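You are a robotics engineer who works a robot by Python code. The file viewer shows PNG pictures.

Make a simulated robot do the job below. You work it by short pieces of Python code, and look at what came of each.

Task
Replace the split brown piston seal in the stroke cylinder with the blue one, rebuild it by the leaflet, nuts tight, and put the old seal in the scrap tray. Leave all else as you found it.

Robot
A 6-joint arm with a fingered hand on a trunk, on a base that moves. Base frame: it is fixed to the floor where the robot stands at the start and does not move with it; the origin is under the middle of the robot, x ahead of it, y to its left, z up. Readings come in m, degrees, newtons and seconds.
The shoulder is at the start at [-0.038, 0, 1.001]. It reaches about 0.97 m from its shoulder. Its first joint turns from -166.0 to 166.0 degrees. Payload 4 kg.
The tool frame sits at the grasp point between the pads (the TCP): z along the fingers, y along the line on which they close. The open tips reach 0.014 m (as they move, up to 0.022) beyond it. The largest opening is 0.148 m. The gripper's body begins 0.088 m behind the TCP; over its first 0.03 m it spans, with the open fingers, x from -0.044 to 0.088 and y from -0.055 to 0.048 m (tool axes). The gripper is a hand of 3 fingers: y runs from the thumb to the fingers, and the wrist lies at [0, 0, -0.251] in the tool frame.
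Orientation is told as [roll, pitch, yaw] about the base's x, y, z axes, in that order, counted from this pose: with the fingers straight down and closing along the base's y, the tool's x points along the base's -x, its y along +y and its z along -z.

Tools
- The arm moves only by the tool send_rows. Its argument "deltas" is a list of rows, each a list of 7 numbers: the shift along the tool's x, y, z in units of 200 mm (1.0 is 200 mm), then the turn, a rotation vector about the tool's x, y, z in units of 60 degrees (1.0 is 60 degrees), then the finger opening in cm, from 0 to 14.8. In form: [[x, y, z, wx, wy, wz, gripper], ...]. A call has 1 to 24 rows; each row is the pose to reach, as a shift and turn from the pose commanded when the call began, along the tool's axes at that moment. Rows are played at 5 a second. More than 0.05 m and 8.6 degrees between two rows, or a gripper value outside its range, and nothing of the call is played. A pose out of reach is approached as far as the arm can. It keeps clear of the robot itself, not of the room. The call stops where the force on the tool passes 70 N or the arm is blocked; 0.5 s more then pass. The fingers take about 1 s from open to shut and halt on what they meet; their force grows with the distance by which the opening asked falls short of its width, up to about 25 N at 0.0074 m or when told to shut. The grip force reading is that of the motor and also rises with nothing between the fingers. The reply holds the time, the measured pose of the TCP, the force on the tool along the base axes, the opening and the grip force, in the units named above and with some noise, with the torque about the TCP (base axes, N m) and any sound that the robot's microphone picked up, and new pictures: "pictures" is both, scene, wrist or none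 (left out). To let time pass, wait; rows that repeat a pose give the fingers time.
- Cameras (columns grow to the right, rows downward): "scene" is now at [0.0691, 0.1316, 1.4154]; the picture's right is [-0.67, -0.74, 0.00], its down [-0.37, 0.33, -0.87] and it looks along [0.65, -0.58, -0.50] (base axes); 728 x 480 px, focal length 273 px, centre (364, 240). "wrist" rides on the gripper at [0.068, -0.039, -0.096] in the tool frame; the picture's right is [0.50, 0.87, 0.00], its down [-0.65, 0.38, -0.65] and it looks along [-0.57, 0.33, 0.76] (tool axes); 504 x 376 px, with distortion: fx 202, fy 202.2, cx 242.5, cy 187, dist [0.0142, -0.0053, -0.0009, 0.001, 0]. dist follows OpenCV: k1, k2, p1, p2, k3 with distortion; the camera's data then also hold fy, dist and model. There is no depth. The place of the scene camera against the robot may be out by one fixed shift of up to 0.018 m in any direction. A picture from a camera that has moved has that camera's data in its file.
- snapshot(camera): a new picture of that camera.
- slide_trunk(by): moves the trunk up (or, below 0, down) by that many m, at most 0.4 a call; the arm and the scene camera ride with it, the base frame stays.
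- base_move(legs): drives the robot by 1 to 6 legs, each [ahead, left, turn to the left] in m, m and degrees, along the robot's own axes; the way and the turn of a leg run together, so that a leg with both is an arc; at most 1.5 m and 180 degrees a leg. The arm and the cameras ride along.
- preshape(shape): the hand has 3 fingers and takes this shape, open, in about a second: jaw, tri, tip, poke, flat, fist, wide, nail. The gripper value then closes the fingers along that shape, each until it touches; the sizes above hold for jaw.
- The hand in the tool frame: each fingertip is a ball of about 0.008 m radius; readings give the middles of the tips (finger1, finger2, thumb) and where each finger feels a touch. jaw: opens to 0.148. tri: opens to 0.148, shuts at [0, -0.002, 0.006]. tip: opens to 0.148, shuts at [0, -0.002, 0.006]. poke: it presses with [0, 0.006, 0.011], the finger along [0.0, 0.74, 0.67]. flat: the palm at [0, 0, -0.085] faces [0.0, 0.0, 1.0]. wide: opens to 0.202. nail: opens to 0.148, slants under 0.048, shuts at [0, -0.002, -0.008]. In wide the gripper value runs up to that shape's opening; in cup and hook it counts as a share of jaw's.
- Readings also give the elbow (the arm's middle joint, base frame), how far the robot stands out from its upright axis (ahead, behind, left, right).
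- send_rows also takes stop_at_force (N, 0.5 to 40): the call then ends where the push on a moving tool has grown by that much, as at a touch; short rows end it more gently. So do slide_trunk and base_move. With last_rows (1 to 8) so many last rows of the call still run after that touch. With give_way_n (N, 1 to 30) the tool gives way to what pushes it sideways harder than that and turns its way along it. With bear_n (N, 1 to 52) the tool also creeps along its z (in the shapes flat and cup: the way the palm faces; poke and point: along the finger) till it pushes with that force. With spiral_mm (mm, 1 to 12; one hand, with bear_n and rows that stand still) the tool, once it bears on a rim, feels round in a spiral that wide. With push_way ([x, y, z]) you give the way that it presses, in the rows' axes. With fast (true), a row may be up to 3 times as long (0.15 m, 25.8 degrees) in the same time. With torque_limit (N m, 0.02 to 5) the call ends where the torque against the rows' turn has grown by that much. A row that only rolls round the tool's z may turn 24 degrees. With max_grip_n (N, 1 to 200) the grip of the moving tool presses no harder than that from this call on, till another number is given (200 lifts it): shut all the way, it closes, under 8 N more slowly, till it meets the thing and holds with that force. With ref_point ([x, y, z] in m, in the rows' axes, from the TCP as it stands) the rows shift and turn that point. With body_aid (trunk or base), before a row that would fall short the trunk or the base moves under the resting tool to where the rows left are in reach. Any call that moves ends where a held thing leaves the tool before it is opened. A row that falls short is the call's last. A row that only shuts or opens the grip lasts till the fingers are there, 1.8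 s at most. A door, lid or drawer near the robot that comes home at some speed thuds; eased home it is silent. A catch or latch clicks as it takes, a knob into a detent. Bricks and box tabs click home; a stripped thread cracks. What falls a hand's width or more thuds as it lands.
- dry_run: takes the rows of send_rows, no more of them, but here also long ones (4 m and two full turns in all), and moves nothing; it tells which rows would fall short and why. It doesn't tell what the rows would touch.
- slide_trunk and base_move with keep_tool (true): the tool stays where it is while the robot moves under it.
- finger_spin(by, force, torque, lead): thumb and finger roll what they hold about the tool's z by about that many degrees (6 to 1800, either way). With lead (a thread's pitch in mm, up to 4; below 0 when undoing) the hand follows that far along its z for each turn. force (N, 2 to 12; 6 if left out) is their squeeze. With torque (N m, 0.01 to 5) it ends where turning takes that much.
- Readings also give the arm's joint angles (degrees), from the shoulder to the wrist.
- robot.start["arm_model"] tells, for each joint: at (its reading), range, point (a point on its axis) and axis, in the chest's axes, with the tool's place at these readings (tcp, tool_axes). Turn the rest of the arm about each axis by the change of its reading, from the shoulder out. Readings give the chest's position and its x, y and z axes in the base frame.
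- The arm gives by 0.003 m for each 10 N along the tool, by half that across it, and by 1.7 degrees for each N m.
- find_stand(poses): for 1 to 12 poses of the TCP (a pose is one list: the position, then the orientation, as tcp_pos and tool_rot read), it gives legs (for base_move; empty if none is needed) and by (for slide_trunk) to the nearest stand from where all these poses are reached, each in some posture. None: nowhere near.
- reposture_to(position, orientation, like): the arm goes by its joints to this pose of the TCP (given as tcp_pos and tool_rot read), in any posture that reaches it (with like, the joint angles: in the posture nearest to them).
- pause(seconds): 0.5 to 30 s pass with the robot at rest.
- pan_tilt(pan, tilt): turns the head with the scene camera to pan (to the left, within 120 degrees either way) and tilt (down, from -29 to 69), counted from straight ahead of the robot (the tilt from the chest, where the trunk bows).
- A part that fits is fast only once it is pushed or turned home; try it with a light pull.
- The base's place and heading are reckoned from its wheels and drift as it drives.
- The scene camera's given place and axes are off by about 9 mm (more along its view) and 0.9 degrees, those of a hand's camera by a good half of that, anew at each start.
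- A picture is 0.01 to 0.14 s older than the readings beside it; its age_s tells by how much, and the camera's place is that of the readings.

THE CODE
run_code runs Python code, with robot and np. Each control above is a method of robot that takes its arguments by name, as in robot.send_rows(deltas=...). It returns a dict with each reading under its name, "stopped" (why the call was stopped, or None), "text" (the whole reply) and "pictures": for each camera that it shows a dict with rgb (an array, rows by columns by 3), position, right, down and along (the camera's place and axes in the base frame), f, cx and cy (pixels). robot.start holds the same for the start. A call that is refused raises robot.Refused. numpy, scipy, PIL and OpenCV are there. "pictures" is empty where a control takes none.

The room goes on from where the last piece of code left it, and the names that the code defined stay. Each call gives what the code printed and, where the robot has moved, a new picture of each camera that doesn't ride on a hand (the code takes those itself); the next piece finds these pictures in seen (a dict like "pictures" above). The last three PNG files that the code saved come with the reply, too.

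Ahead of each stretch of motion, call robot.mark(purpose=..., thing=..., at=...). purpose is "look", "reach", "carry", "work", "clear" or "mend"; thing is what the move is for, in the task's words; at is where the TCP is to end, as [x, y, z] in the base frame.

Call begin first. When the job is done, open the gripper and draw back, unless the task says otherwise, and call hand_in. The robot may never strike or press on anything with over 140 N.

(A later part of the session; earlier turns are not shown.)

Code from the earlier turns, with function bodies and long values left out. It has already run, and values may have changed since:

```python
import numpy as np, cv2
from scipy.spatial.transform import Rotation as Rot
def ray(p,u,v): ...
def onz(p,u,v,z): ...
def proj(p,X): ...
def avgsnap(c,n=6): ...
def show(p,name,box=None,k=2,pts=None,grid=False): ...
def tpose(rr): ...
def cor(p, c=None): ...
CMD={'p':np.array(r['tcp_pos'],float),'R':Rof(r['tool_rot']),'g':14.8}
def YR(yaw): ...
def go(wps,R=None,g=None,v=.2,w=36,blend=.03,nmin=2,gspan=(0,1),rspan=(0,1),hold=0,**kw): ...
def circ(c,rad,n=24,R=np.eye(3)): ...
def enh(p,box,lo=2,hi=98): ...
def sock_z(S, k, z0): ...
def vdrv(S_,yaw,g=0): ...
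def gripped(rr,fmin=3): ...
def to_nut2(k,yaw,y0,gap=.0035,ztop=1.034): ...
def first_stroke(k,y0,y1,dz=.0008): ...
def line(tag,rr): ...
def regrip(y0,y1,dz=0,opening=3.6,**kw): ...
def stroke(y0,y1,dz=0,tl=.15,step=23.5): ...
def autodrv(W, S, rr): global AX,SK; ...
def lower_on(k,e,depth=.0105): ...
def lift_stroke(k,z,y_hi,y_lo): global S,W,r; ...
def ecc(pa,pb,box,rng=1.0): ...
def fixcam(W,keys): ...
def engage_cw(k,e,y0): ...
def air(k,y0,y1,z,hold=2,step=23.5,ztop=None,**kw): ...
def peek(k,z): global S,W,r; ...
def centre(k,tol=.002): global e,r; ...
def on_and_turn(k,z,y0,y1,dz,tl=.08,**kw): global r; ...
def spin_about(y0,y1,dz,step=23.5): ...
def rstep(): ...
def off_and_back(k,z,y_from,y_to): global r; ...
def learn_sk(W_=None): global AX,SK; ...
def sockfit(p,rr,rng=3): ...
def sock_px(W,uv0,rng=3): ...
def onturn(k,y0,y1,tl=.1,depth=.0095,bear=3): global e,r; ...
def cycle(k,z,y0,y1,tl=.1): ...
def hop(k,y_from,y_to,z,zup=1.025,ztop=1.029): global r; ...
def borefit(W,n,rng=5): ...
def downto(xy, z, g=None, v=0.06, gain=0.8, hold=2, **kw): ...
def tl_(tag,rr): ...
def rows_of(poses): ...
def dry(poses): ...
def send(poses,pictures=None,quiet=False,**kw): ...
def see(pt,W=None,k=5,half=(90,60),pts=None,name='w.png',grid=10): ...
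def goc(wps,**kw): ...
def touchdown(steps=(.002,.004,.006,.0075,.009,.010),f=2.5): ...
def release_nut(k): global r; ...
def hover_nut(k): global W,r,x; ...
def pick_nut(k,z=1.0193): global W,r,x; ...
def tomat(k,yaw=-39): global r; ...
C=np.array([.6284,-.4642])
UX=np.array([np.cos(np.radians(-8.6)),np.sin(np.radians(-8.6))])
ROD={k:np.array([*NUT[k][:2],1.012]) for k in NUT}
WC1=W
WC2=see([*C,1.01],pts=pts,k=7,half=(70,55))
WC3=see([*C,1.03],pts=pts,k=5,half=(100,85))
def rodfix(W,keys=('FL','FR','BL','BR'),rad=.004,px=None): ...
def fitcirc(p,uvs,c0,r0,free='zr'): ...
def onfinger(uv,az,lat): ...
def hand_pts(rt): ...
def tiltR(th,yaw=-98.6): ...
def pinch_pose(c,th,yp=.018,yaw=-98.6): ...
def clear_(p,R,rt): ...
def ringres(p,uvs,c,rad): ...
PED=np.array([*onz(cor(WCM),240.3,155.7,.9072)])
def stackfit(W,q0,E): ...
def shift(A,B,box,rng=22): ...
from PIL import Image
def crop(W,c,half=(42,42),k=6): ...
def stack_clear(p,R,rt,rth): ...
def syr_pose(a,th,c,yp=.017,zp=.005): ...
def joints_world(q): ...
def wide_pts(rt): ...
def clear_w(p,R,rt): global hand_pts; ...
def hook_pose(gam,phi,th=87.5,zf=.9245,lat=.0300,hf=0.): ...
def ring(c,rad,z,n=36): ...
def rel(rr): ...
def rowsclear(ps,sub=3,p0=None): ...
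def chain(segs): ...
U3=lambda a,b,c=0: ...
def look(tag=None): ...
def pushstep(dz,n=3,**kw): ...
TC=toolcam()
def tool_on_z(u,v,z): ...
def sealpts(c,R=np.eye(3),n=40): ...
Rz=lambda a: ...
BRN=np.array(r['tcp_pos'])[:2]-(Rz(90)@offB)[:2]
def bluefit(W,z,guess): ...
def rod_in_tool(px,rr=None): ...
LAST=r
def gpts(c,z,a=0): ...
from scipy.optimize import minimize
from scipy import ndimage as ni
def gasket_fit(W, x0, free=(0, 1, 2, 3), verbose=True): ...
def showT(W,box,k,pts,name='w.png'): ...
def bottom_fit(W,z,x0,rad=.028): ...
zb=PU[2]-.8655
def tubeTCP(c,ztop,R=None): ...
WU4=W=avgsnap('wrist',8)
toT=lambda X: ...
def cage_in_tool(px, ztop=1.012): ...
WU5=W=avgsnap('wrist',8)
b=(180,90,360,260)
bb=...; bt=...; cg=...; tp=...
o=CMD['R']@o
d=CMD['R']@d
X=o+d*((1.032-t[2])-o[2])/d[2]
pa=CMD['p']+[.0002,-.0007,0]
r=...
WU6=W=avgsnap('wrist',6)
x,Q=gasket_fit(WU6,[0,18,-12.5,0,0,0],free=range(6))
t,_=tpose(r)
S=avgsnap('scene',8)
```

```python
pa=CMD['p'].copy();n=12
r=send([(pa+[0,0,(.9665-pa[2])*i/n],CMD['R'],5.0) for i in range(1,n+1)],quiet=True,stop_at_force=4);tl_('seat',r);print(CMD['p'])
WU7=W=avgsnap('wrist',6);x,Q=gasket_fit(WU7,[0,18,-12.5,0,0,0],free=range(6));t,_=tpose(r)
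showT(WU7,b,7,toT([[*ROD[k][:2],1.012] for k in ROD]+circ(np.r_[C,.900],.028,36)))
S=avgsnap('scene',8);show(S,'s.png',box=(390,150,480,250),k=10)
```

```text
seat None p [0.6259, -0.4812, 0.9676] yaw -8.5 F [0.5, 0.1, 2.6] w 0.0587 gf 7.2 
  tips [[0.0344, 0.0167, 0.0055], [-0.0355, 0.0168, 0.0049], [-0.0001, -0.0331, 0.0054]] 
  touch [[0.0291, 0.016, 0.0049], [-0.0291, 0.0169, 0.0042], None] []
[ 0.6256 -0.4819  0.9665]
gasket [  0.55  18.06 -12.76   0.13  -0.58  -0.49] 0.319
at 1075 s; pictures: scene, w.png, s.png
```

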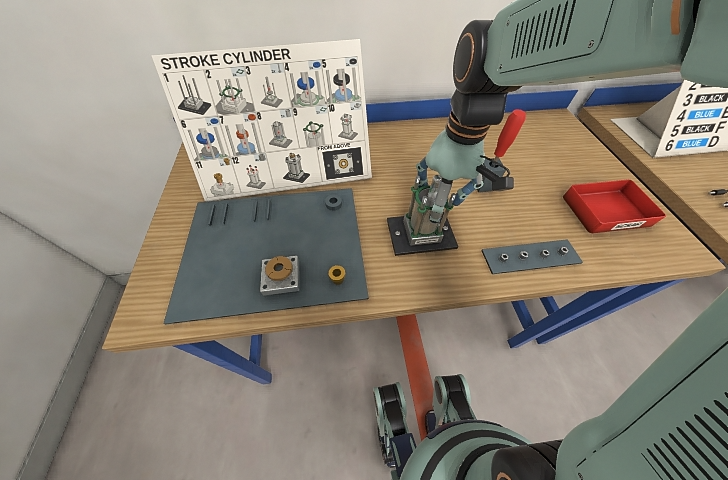

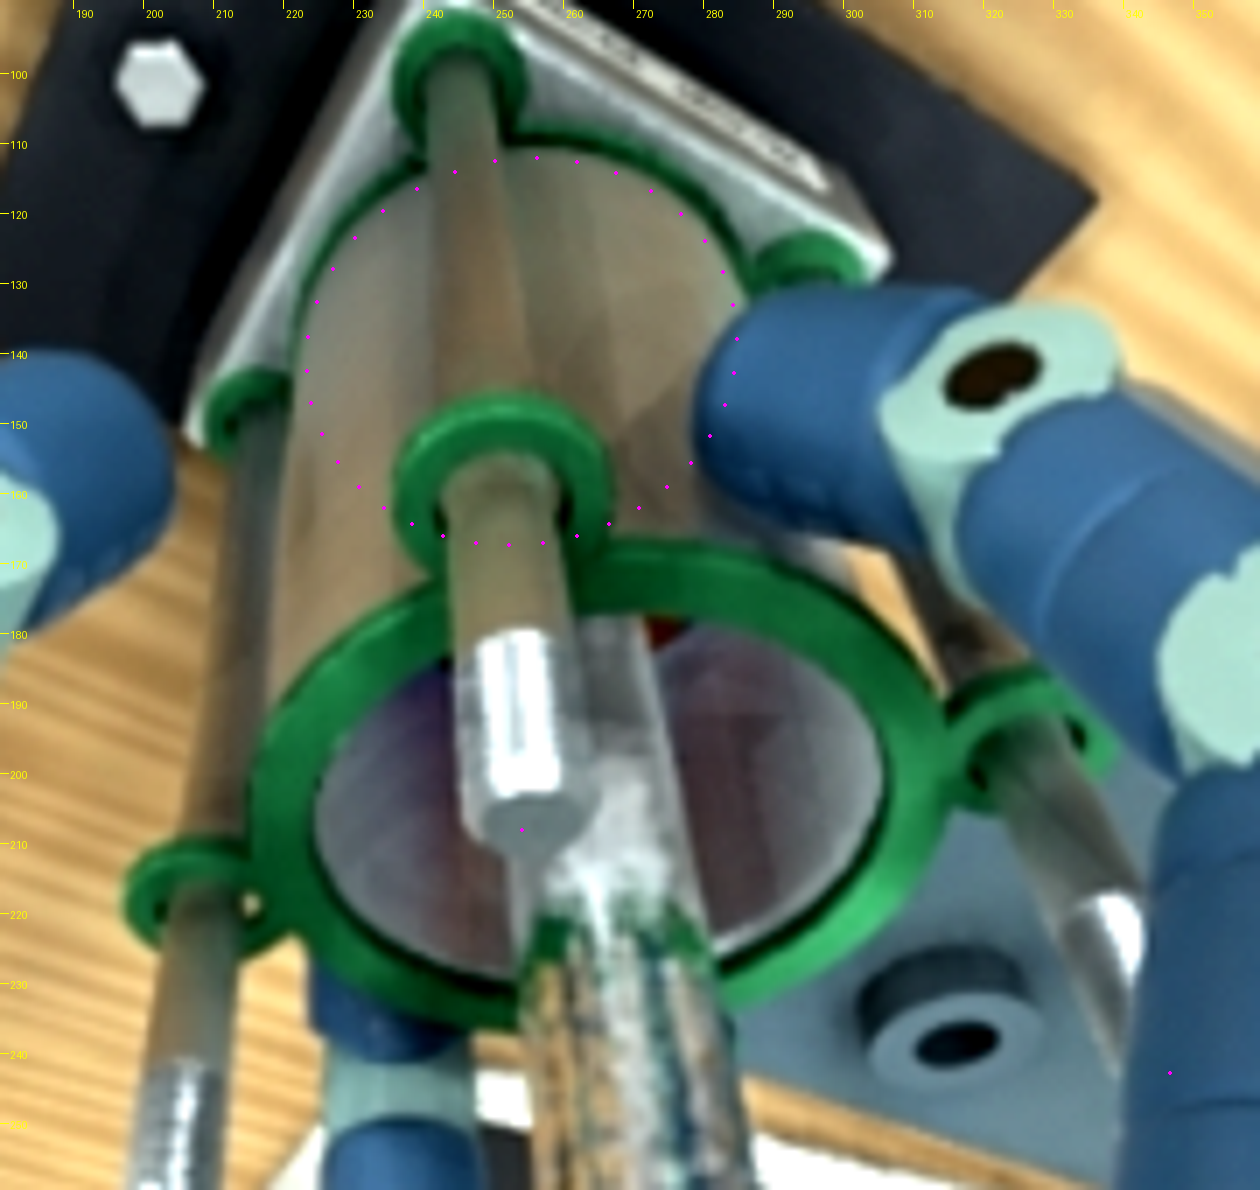

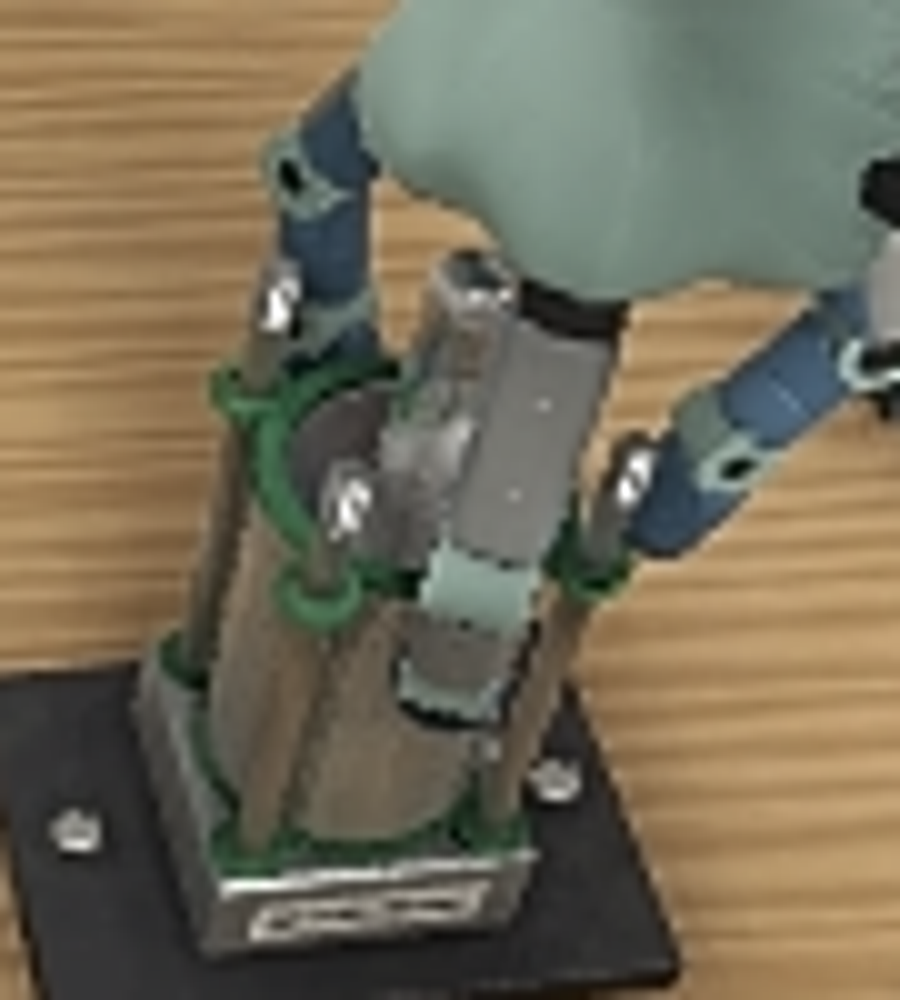

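```python
robot.mark(purpose='clear',thing='tube',at=list(np.round(np.r_[CMD['p'][:2],1.06],4)))
pa=CMD['p'].copy();Rc=CMD['R']
r=send([(pa+[0,0,.0005],Rc,6.6),(pa+[0,0,.001],Rc,8.2),(pa+[0,0,.002],Rc,9.2)],quiet=True)
robot.mark(purpose='reach',thing='old brown seal',at=[*np.round(BRN,4),.906])
RN=YR(-38.6)
r=goc([np.r_[pa[:2],1.085],np.r_[BRN,1.05],np.r_[BRN,.965]],v=.17,blend=[.03,.06],g=14.8,gspan=(.05,.5),R=RN,rspan=(.25,.8));tl_('hover',r)
r=robot.preshape(shape='nail');LAST=r;CMD['g']=14.8
W=avgsnap('wrist',8);b=(180,70,300,190)
show(cor(enh(W,b)),'w.png',box=b,k=9,pts=circ(np.r_[BRN,.916],.0088,12)+circ(np.r_[BRN,.914],.0246),grid=10)
S=avgsnap('scene',8);show(S,'s.png',box=(380,160,480,260),k=9)
```

```text
hover None p [0.5948, -0.1543, 0.9652] yaw -38.5 F [0.2, 0.5, -0.3] w 0.1476 gf 0.0 
  tips [[0.0715, 0.0413, 0.006], [-0.0713, 0.0408, 0.006], [0.0001, -0.0821, 0.006]] 
  touch None []
at 1082 s; pictures: scene, w.png, s.png
```

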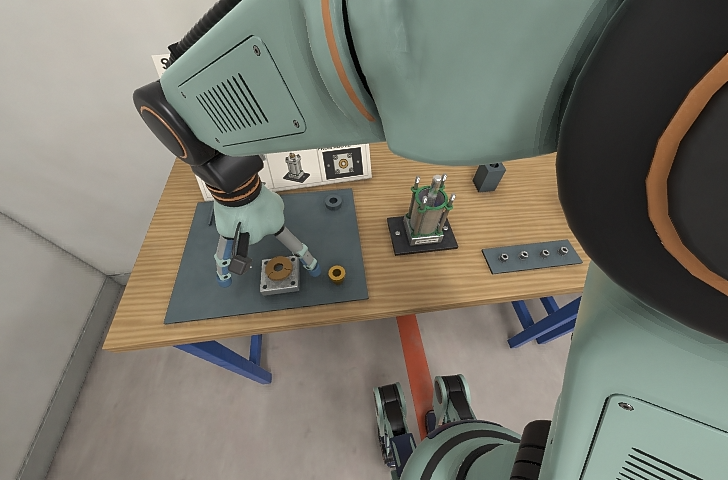

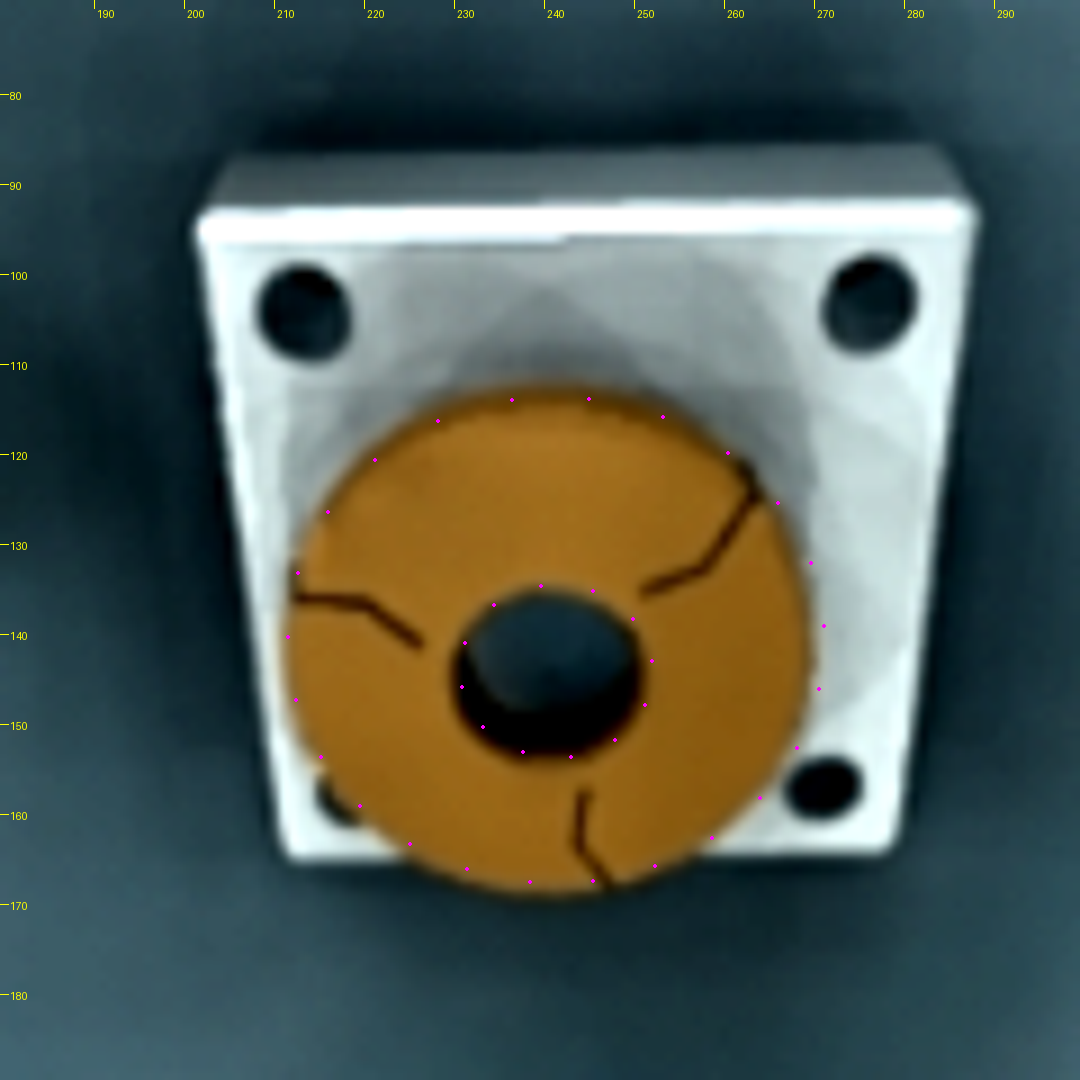

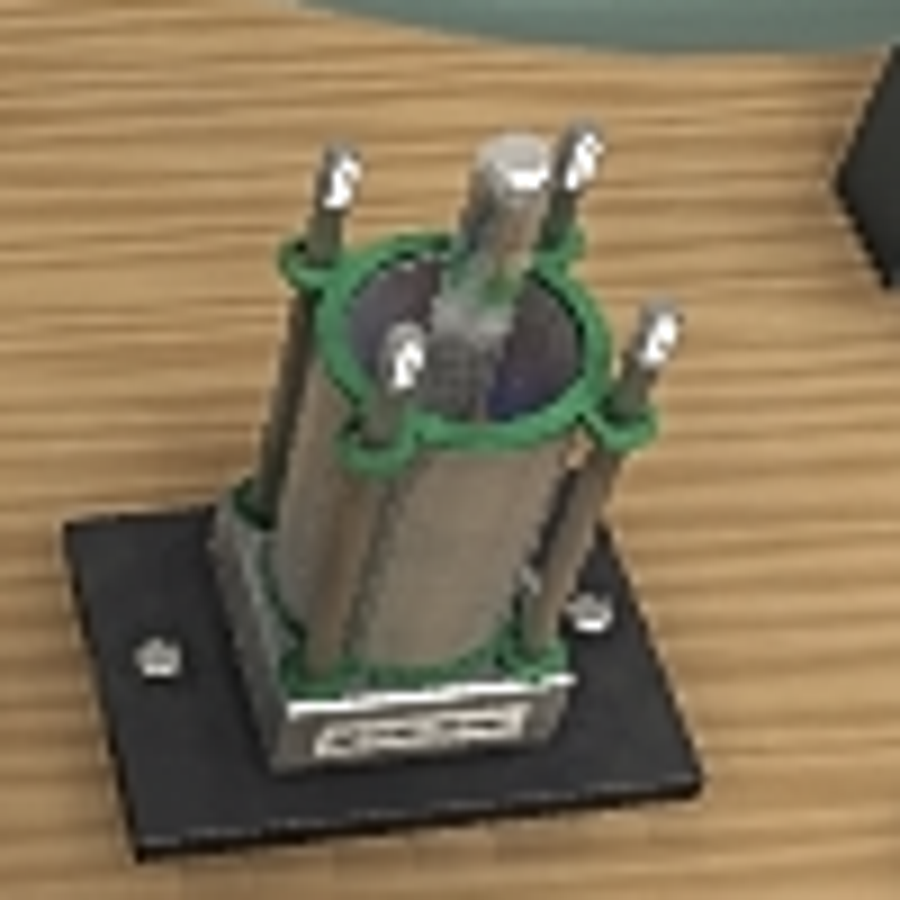

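```python
BRN=onz(cor(W),240.3,144.8,.916)[:2];print(BRN)
t,_=tpose(LAST)
r=goc([np.r_[BRN+.4*(CMD['p'][:2]-t[:2]),.906]],g=5.8,gspan=(0,.55),v=.06);tl_('down',r)
r=send([(CMD['p'],RN,g) for g in (5.2,4.6,3.8,3.8)],quiet=True,max_grip_n=4);tl_('pinch',r)
assert r['finger_force']>2.5
PARK=np.array([.68,-.21]);pa=CMD['p'].copy()
robot.mark(purpose='carry',thing='old brown seal',at=[*PARK,.866])
r=send([(pa+[0,0,z],RN,3.8) for z in (.002,.006,.012,.016)],quiet=True);tl_('lift',r)
W=avgsnap('wrist',6);b=(170,120,310,250);show(cor(enh(W,b)),'w.png',box=b,k=8,grid=10)
```

```text
[ 0.5958 -0.1539]
down None p [0.5976, -0.1539, 0.9071] yaw -38.5 F [0.0, -0.2, 0.2] w 0.0614 gf 0.1 
  tips [[0.0316, 0.019, -0.0007], [-0.0322, 0.0191, -0.0022], [-0.0006, -0.0402, 0.0006]] 
  touch None []
pinch None p [0.5977, -0.1539, 0.9071] yaw -38.5 F [0.09, -0.13, 0.17] w 0.0468 gf 4.2 
  tips [[0.0265, 0.0137, -0.0087], [-0.0259, 0.014, -0.0093], [0.0003, -0.0311, -0.0078]] 
  touch [[0.0212, 0.0105, -0.0092], [-0.0202, 0.0119, -0.0092], [-0.001, -0.0255, -0.0082]] []
lift None p [0.5969, -0.1527, 0.9223] yaw -38.5 F [1.1, 0.1, -0.3] w 0.0467 gf 4.1 
  tips [[0.0265, 0.0137, -0.0087], [-0.0259, 0.014, -0.0093], [0.0003, -0.0311, -0.0078]] 
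  touch [[0.0218, 0.0111, -0.0101], [-0.0194, 0.0114, -0.0091], [-0.0014, -0.0251, -0.0084]] []
at 1087 s; pictures: scene, w.png
```

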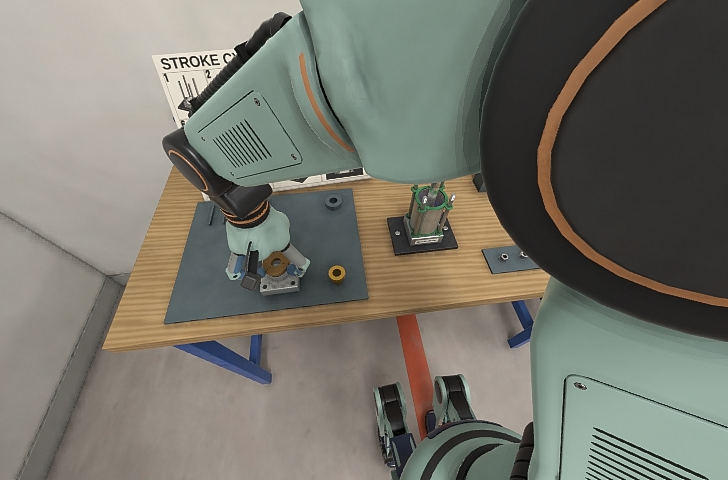

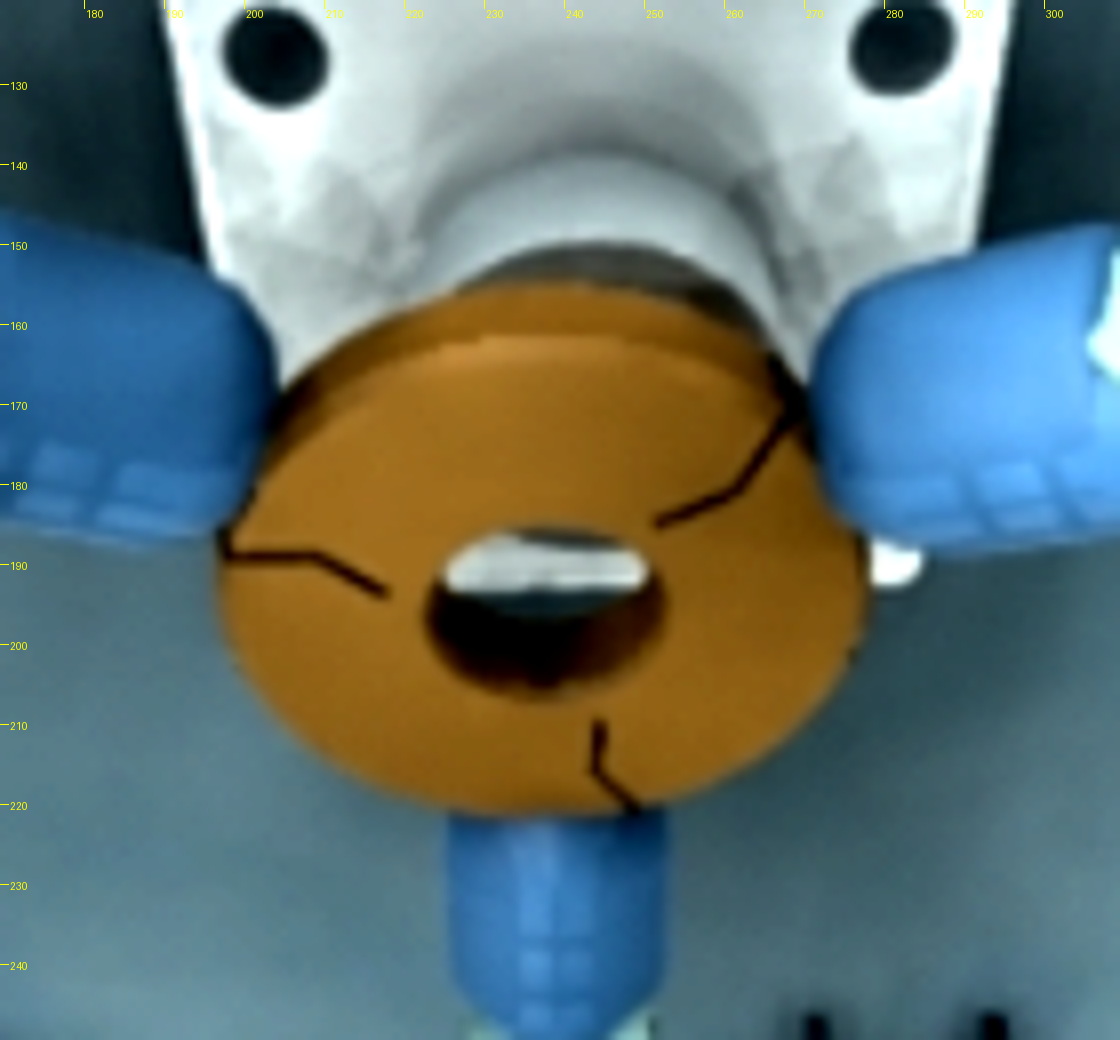

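```python
pa=CMD['p'].copy()
r=goc([np.r_[PARK,.935]*.5+np.r_[pa[:2],.935]*.5,np.r_[PARK,.915],np.r_[PARK,.8675]],v=.1,blend=.025);tl_('park',r)
pa=CMD['p'].copy();PARKm=np.array(r['tcp_pos'])[:2]
r=send([(pa,RN,4.6),(pa+[0,0,.001],RN,5.1),(pa+[0,0,.004],RN,5.5),(pa+[0,0,.010],RN,5.6)],quiet=True);tl_('open',r)
tc=PED[:2]+UX*.0055
robot.mark(purpose='reach',thing='cap',at=[*np.round(tc,4),.8944])
r=goc([np.r_[pa[:2],.94],np.r_[tc,.945],np.r_[tc,.92]],v=.1,blend=[.025,.02],g=4.7,gspan=(.2,.7));tl_('hover',r);print(np.array(r['tcp_pos'])[:2]-tc)
WK0=W=avgsnap('wrist',8)
def cappts(c,z,a=0):
    R=Rz(a-8.6);o=circ(np.r_[c,z+.0145],.0125,24)
    for sx in(-1,1):
        for sy in(-1,1): o+=circ(np.r_[c,z]+R@[sx*.0259,sy*.0259,0],.0046,12)
    return o
b=(175,100,305,215);show(cor(enh(W,b)),'w.png',box=b,k=9,pts=cappts(PED[:2],.8927),grid=10)
a_=Image.fromarray(enh(WC1,(150,60,330,240))['rgb']).crop((150,60,330,240)).resize((720,720),Image.BICUBIC);b_=Image.fromarray(enh(WC2,(150,60,330,240))['rgb']).crop((150,60,330,240)).resize((720,720),Image.BICUBIC)
M=Image.new('RGB',(1440,720));M.paste(a_,(0,0));M.paste(b_,(720,0));M.save('a.png')
```

```text
park None p [0.6811, -0.21, 0.869] yaw -38.6 F [0.0, 0.0, -0.5] w 0.0467 gf 3.3 
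  tips [[0.0265, 0.0137, -0.0087], [-0.0259, 0.014, -0.0093], [0.0003, -0.0311, -0.0078]] 
  touch [[0.0209, 0.011, -0.009], [-0.0205, 0.0122, -0.0092], [-0.0014, -0.0252, -0.0079]] []
open None p [0.6791, -0.2101, 0.8773] yaw -38.6 F [-0.2, -0.9, 0.4] w 0.0536 gf 0.2 
  tips [[0.0307, 0.017, -0.0036], [-0.0313, 0.0176, -0.0041], [0.0, -0.0349, -0.0045]] 
  touch None []
hover None p [0.6011, -0.151, 0.919] yaw -38.6 F [-0.4, 0.1, -0.6] w 0.0491 gf 0.0 
  tips [[0.0274, 0.0164, -0.0078], [-0.027, 0.0161, -0.0074], [0.0003, -0.0315, -0.007]] 
  touch None []
[-0.0009 -0.0004]
at 1093 s; pictures: scene, w.png, a.png
```

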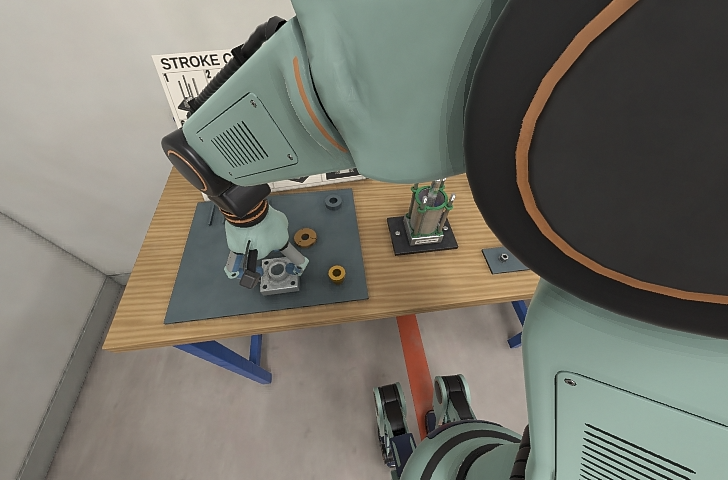

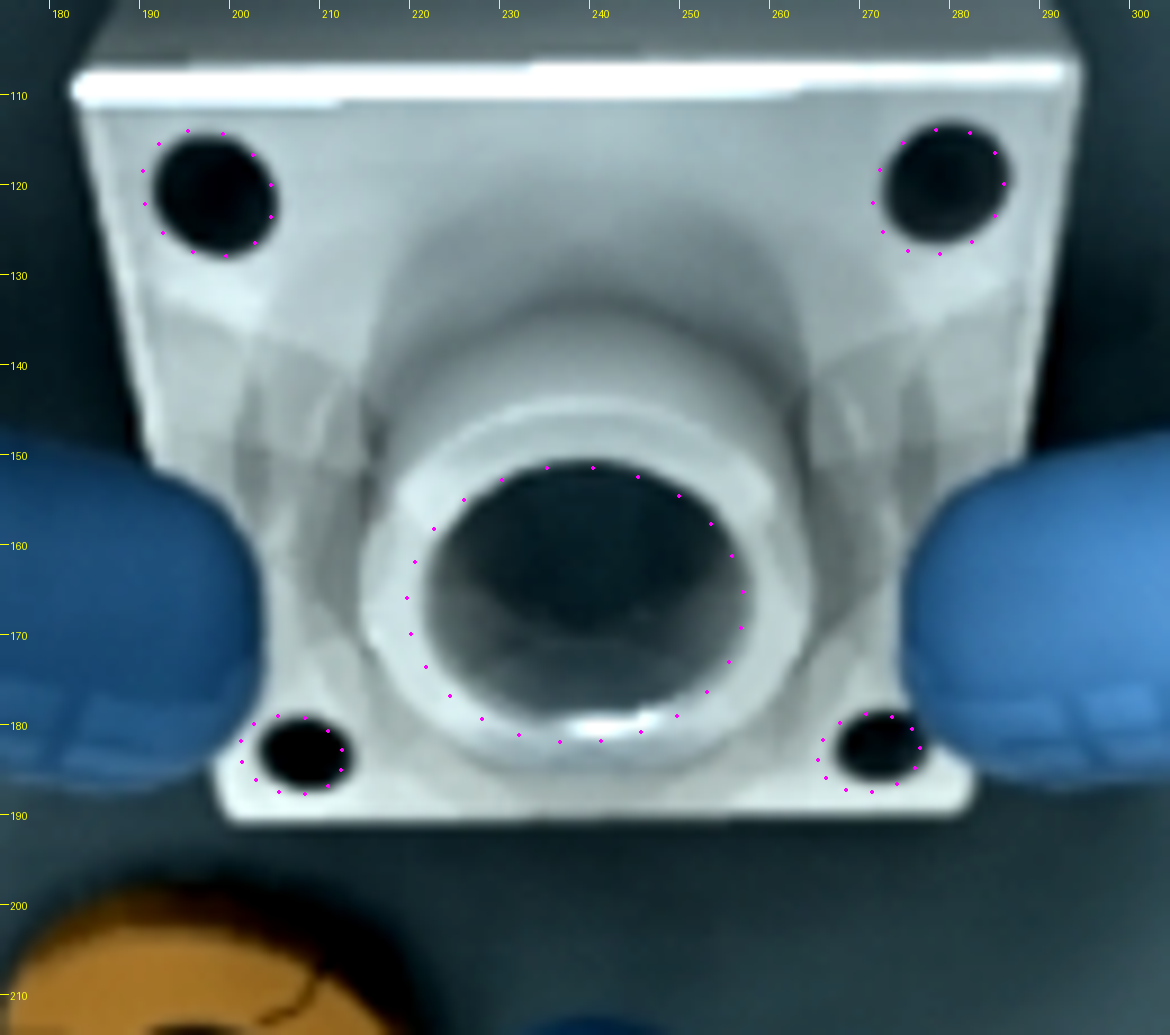

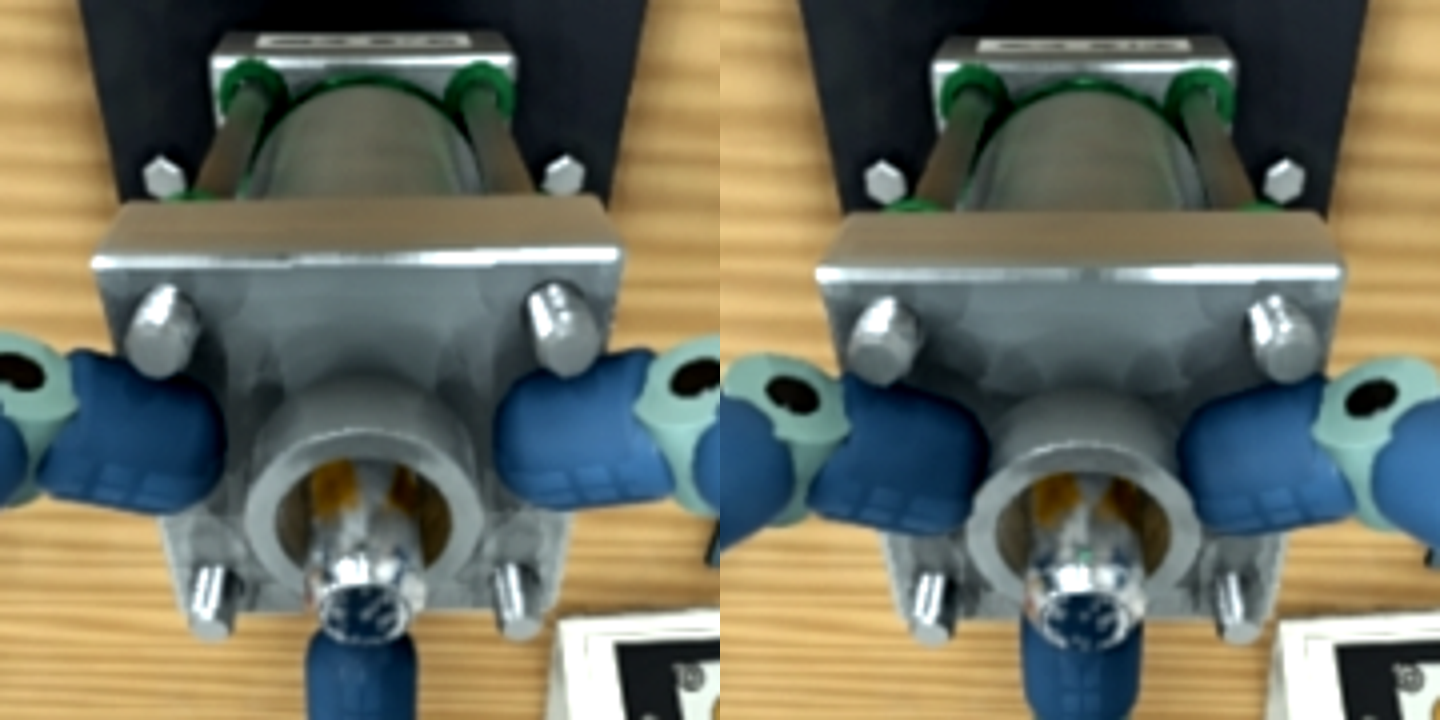

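```python
HOL=[np.array([sx*.0259,sy*.0259,0]) for sx in(-1,1) for sy in(-1,1)]
def cap_fit(W,x0,free=(0,1,2,3),holes=range(4),verbose=True,rh=.0044):
    # pose of the cap's top face in the tool frame (mm, deg); yaw 0 = square to the bench at hand yaw -38.6
    G=ni.gaussian_filter(W['rgb'][...,0].astype(float),.4);e=.0007;ins=[];out=[];B=Rz(-30)
    for i in holes:
        for a in np.linspace(0,2*np.pi,24,endpoint=False):
            u=np.array([np.cos(a),np.sin(a),0]);ins.append(B@HOL[i]+u*(rh-e));out.append(B@HOL[i]+u*(rh+e))
    for a in np.linspace(0,2*np.pi,40,endpoint=False):
        u=np.array([np.cos(a),np.sin(a),0]);ins.append(u*(.0122-e)+[0,0,-.014]);out.append(u*(.0122+e)+[0,0,-.014])
    P=np.r_[ins,out];n=len(ins)
    def pts(x): return Rot.from_euler('zxy',x[3:],degrees=True).apply(P)+np.array(x[:3])*1e-3
    def f(y):
        x=np.array(x0,float);x[list(free)]=y;uv=proj(TC,pts(x));s=ni.map_coordinates(G,[uv[:,1],uv[:,0]],order=1);return np.tanh((s[:n]-s[n:])/50).mean()
    best_=None
    for k in range(8):
        y0=np.array(x0,float)[list(free)]+np.random.RandomState(k).randn(len(free))*(1.0 if k else 0)
        o=minimize(f,y0,method='Nelder-Mead',options=dict(initial_simplex=np.r_[[y0],y0+np.eye(len(free))*1.0],xatol=.02,fatol=1e-5))
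        if best_ is None or o.fun<best_.fun: best_=o
    x=np.array(x0,float);x[list(free)]=best_.x
    if verbose: print('cap',np.round(x,2),round(-best_.fun,3))
    Q=pts(x);return x,(Q[:n]+Q[n:])/2
x,Q=cap_fit(WK0,[4,-2.3,26,0,0,0]);x6,_=cap_fit(WK0,x,free=range(6))
want=np.array([.866,-.5])*5.5
d=RN@np.r_[(x[:2]-want)*1e-3,0];print(d)
r=go([np.r_[CMD['p'][:2]+d[:2]*.7,.8944]],g=4.6,v=.05,quiet=True);tl_('down',r)
WK1=avgsnap('wrist',6);x,Q=cap_fit(WK1,[4.7,-2.7,2,x[3],0,0],holes=(2,3));b=(165,100,315,230);showT(WK1,b,8,Q[::2])
```

```text
cap [ 4.01 -1.7  27.85 -0.58  0.    0.  ] 0.746
cap [ 3.83 -1.61 28.17 -0.56 -0.26 -0.48] 0.749
[0.0012 0.0004 0.    ]
down None p [0.6035, -0.15, 0.8952] yaw -38.6 F [0.3, -0.3, 0.0] w 0.0478 gf 0.0 
  tips [[0.0277, 0.015, -0.0083], [-0.0272, 0.0151, -0.0082], [0.0006, -0.0307, -0.0096]] 
  touch None []
cap [ 5.06 -3.81  4.13 -0.46  0.    0.  ] 0.623
at 1094 s; pictures: scene, w.png
```

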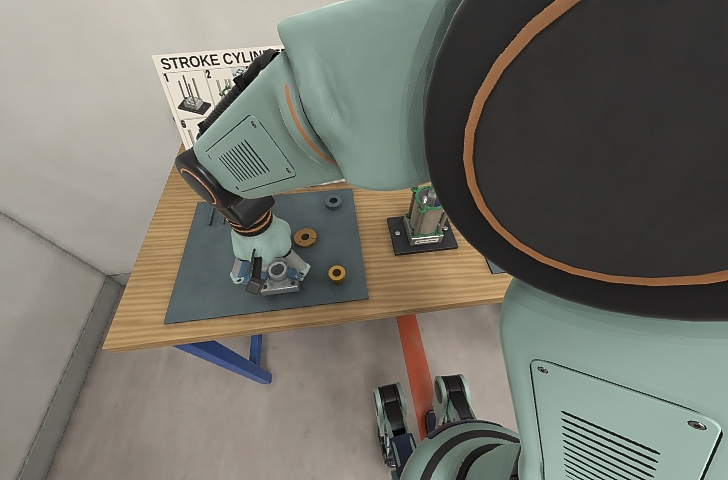

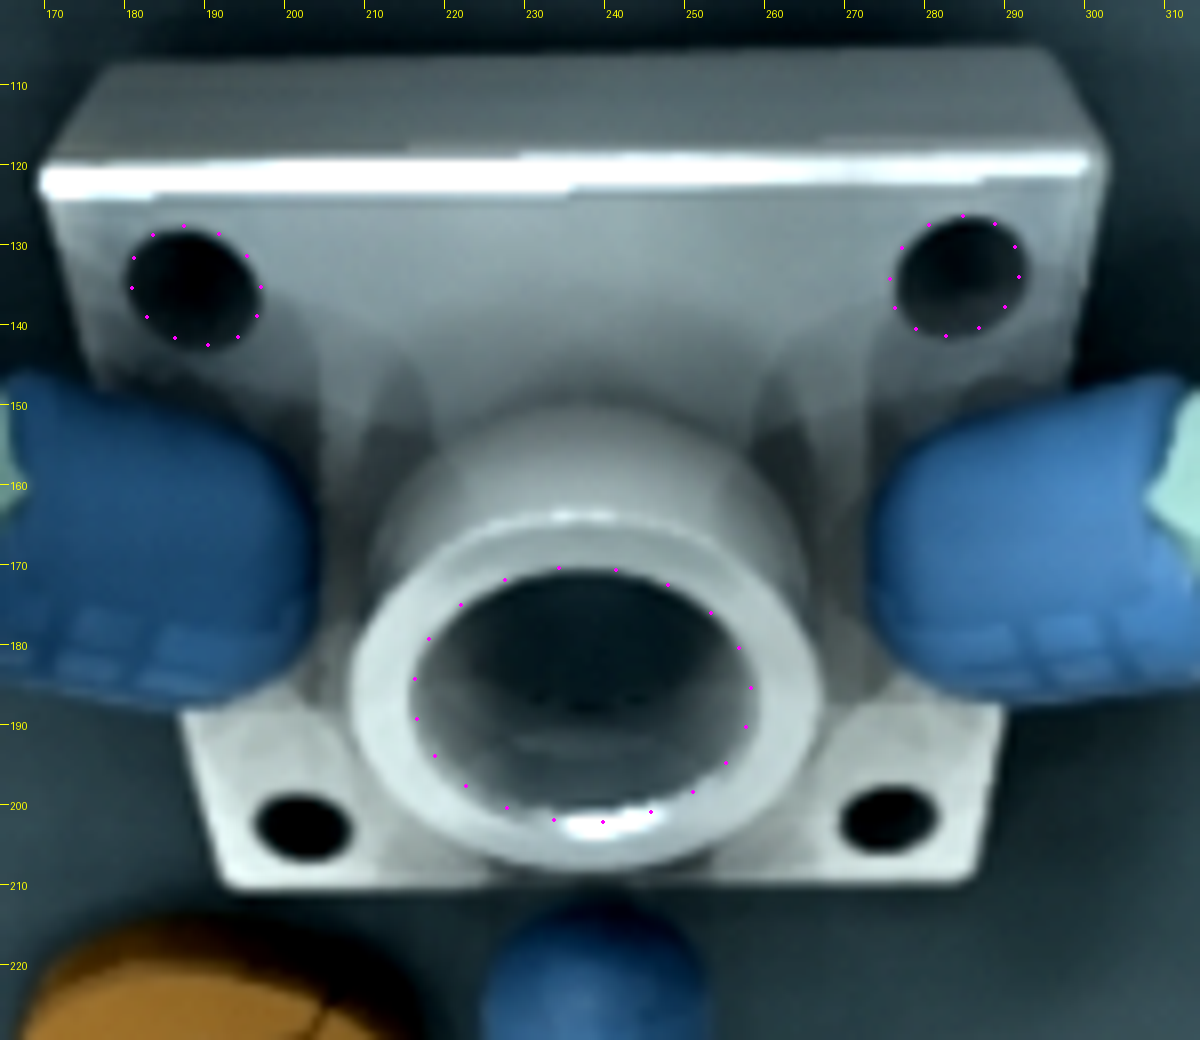

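```python
pa=CMD['p']+[0,0,-.0013]
r=send([(pa,RN,g) for g in (4.0,3.0,1.2,1.2)],quiet=True,max_grip_n=3);tl_('soft',r)
r=send([(pa,RN,1.2)]*2,quiet=True,max_grip_n=12);tl_('firm',r);PK=np.array(r['tcp_pos'])
WK2=avgsnap('wrist',6);x,Q=cap_fit(WK2,[4,-2.7,3,x[3],0,0],free=range(6));showT(WK2,b,8,Q[::2])
```

```text
soft None p [0.604, -0.1495, 0.8935] yaw -38.6 F [0.12, 0.2, 0.4] w 0.035 gf 2.5 
  tips [[0.0221, 0.013, -0.0081], [-0.0205, 0.0109, -0.0088], [0.0008, -0.0259, -0.0072]] 
  touch [[0.0185, 0.0088, -0.0083], None, [-0.0002, -0.0189, -0.0079]] []
firm None p [0.6041, -0.1497, 0.8934] yaw -38.6 F [-0.59, 0.5, -0.08] w 0.0323 gf 5.4 
  tips [[0.0214, 0.0126, -0.0087], [-0.017, 0.0099, -0.011], [0.0001, -0.0253, -0.0078]] 
  touch [[0.016, 0.0093, -0.0077], None, [-0.0001, -0.0187, -0.0079]] []
cap [ 3.43 -2.05  1.28 -1.45 -0.45 -0.12] 0.653
at 1096 s; pictures: scene, w.png
```

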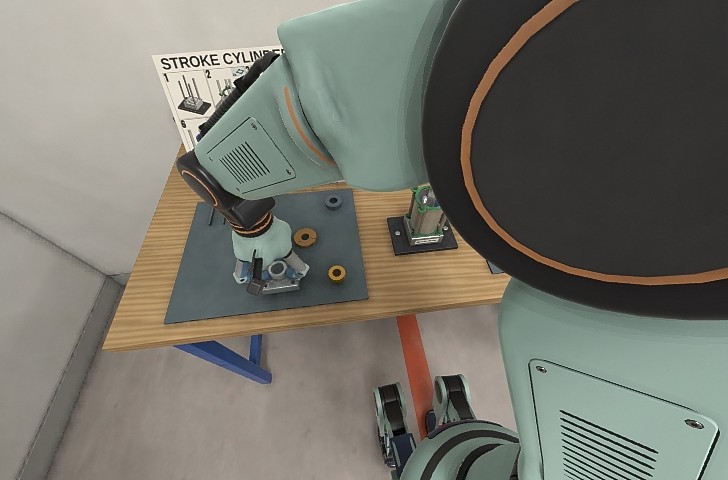

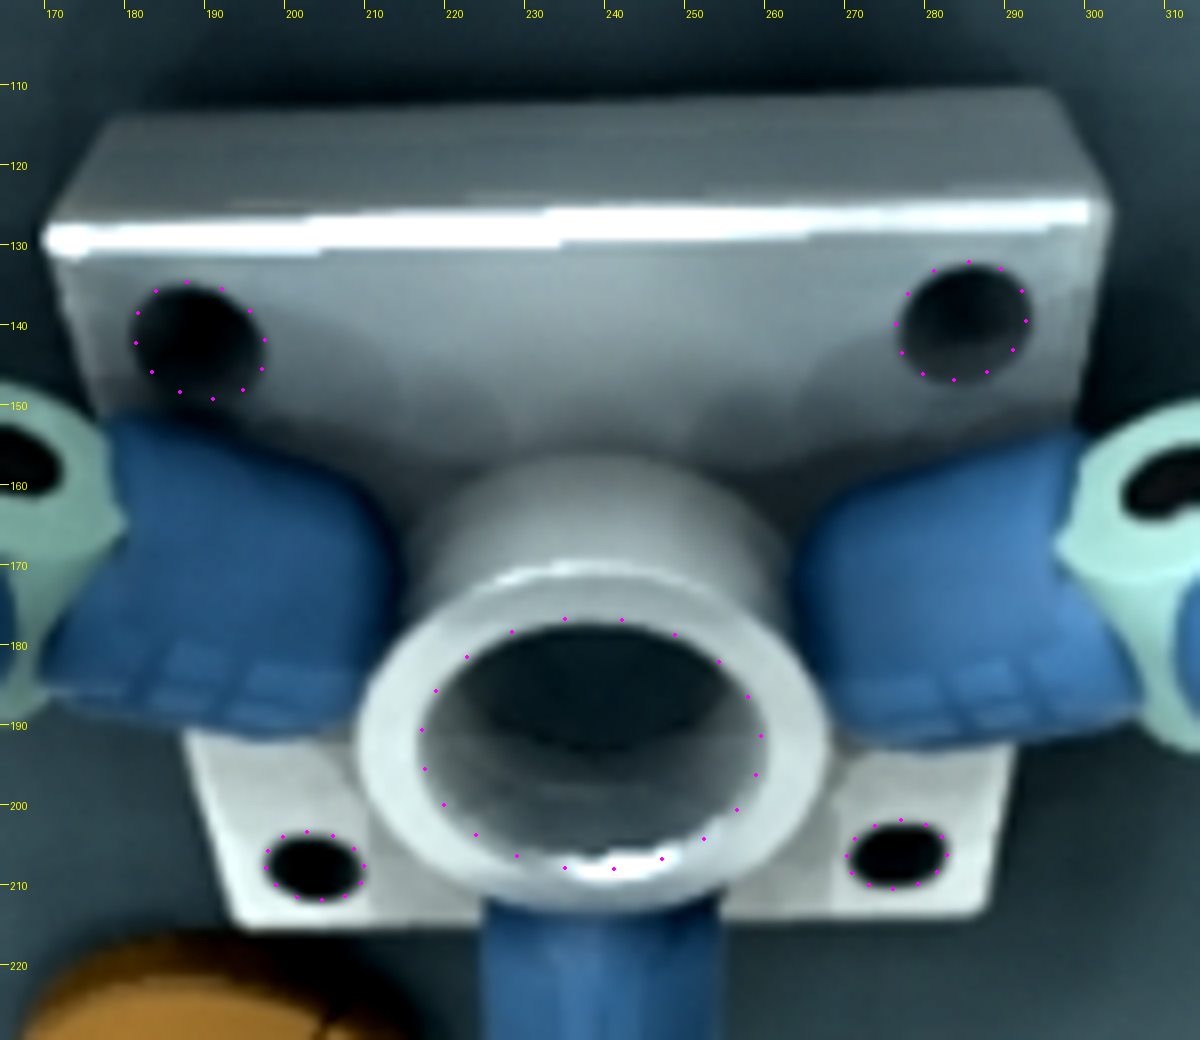

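```python
robot.mark(purpose='carry',thing='cap',at=[*np.round(C+UX*.004,4),1.002])
r=send([(pa+[0,0,z],RN,1.2) for z in (0,.001,.004,.009,.014,.016)],quiet=True);tl_('lift',r)
WK3=avgsnap('wrist',8);xk,Q=cap_fit(WK3,x,free=range(6));showT(WK3,b,8,Q[::2])
xr,_=cap_fit(WC3,[3,-2,1,0,0,0],free=range(6))
```

```text
lift None p [0.604, -0.1502, 0.9098] yaw -38.6 F [0.0, -0.3, -2.4] w 0.0298 gf 12.5 
  tips [[0.0198, 0.0128, -0.0085], [-0.0151, 0.0092, -0.0107], [0.0006, -0.0241, -0.0076]] 
  touch [[0.0172, 0.008, -0.0076], [-0.0103, 0.0058, -0.0096], [-0.0001, -0.019, -0.0083]] []
cap [ 3.55 -1.87  1.37 -2.53 -1.52 -0.6 ] 0.656
cap [ 3.47 -0.9   2.09 -0.73  0.32  0.16] 0.566
at 1098 s; pictures: scene, w.png
```

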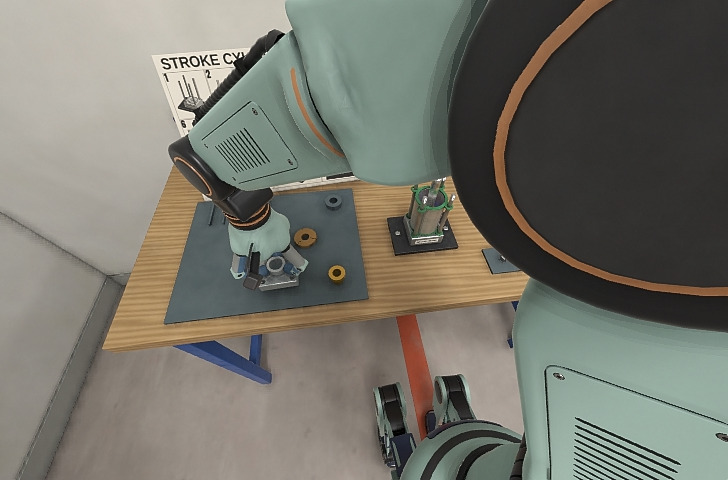

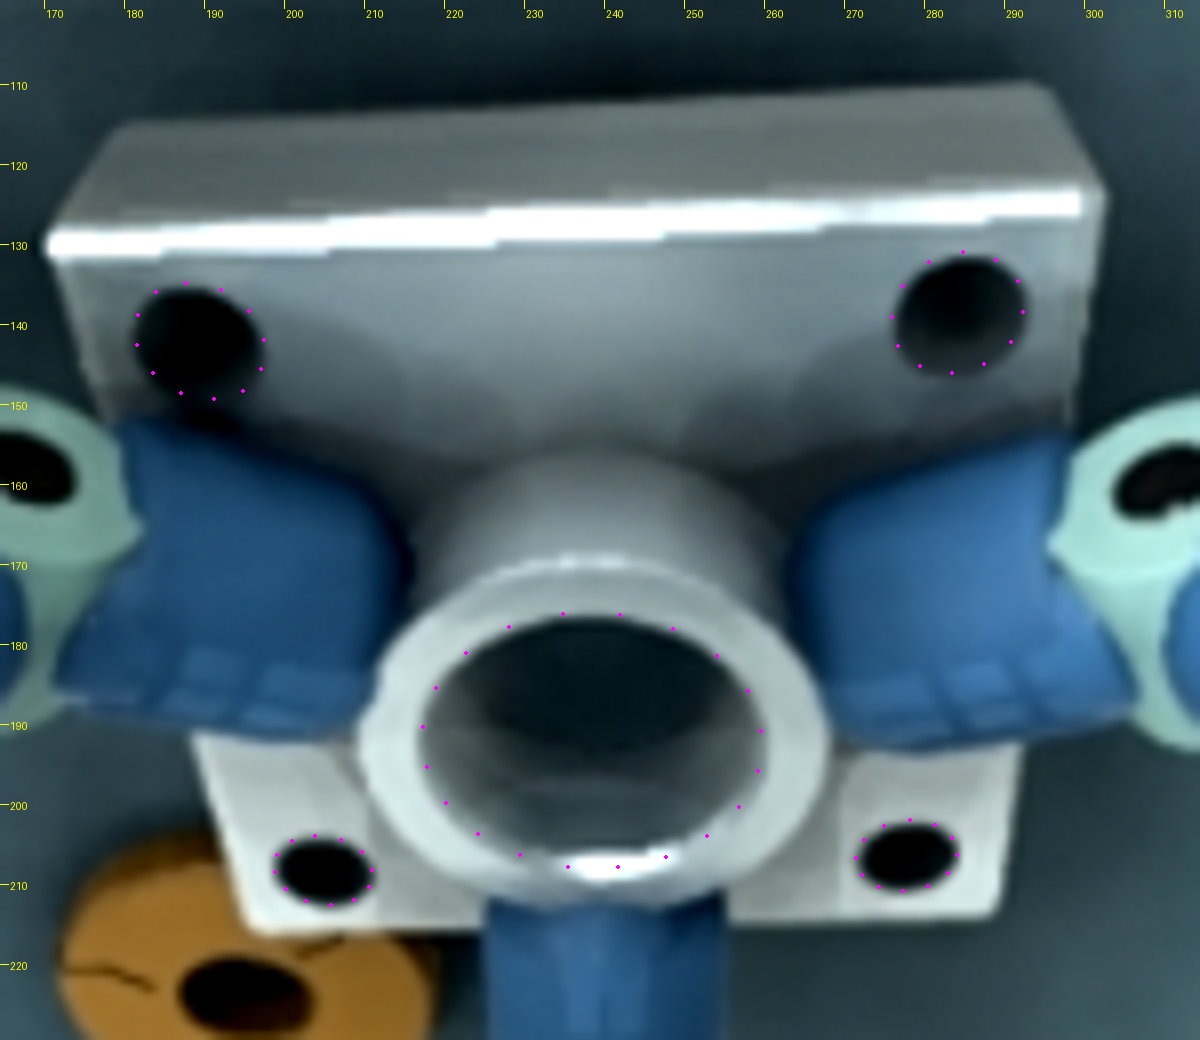

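```python
Rck=Rot.from_euler('zxy',[xk[3],xk[4]+.35,xk[5]+.3],degrees=True).as_matrix();RK=RN@Rck.T;topK=xk[:3]*1e-3
for i in (2,3):
    h=Rck@Rz(-30)@HOL[i]+topK;print('hole',np.round(h*1e3,1),'from thumb line',round(h[0]*1e3,1),'from f1 line',round((h[:2]@[.5,-.866])*1e3,1))
def capTCP(c,z): return np.r_[c,z]-RK@topK
pa=CMD['p'].copy();P_=capTCP(C,1.085)
r=goc([np.r_[pa[:2],1.05],P_+U3(0,.06,.005),P_,capTCP(C,1.066)],R=RK,v=.15,blend=[.07,.04,.012],rspan=(0,.6));tl_('over',r);print(np.array(r['tcp_pos'])-CMD['p'])
WK4=W=avgsnap('wrist',8);xk4,Q=cap_fit(WK4,xk,free=range(6));t,_=tpose(r)
b=(170,50,310,230);showT(WK4,b,7,list(Q[::3])+toT([[*ROD[k][:2],1.012] for k in ROD]+[[*ROD[k][:2],.982] for k in ROD]+[[*ROD[k][:2],.9] for k in ROD]+circ(np.r_[C,1.032],.006,12)))
```

```text
hole [ 11.5 -37.6   2.1] from thumb line 11.5 from f1 line 38.3
hole [39.3  6.   1.4] from thumb line 39.3 from f1 line 14.4
over None p [0.6315, -0.4638, 1.0672] yaw -41.0 F [-0.1, -0.3, -2.2] w 0.0293 gf 12.0 
  tips [[0.021, 0.0116, -0.0089], [-0.0159, 0.009, -0.0097], [0.0006, -0.0241, -0.0076]] 
  touch [[0.0162, 0.0091, -0.0085], [-0.012, 0.0066, -0.0097], [-0.0002, -0.0193, -0.0082]] []
[-0.0008  0.0013 -0.0001]
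cap [ 3.34 -2.05  1.41 -2.68 -1.11  0.77] 0.576
at 1103 s; pictures: scene, w.png
```

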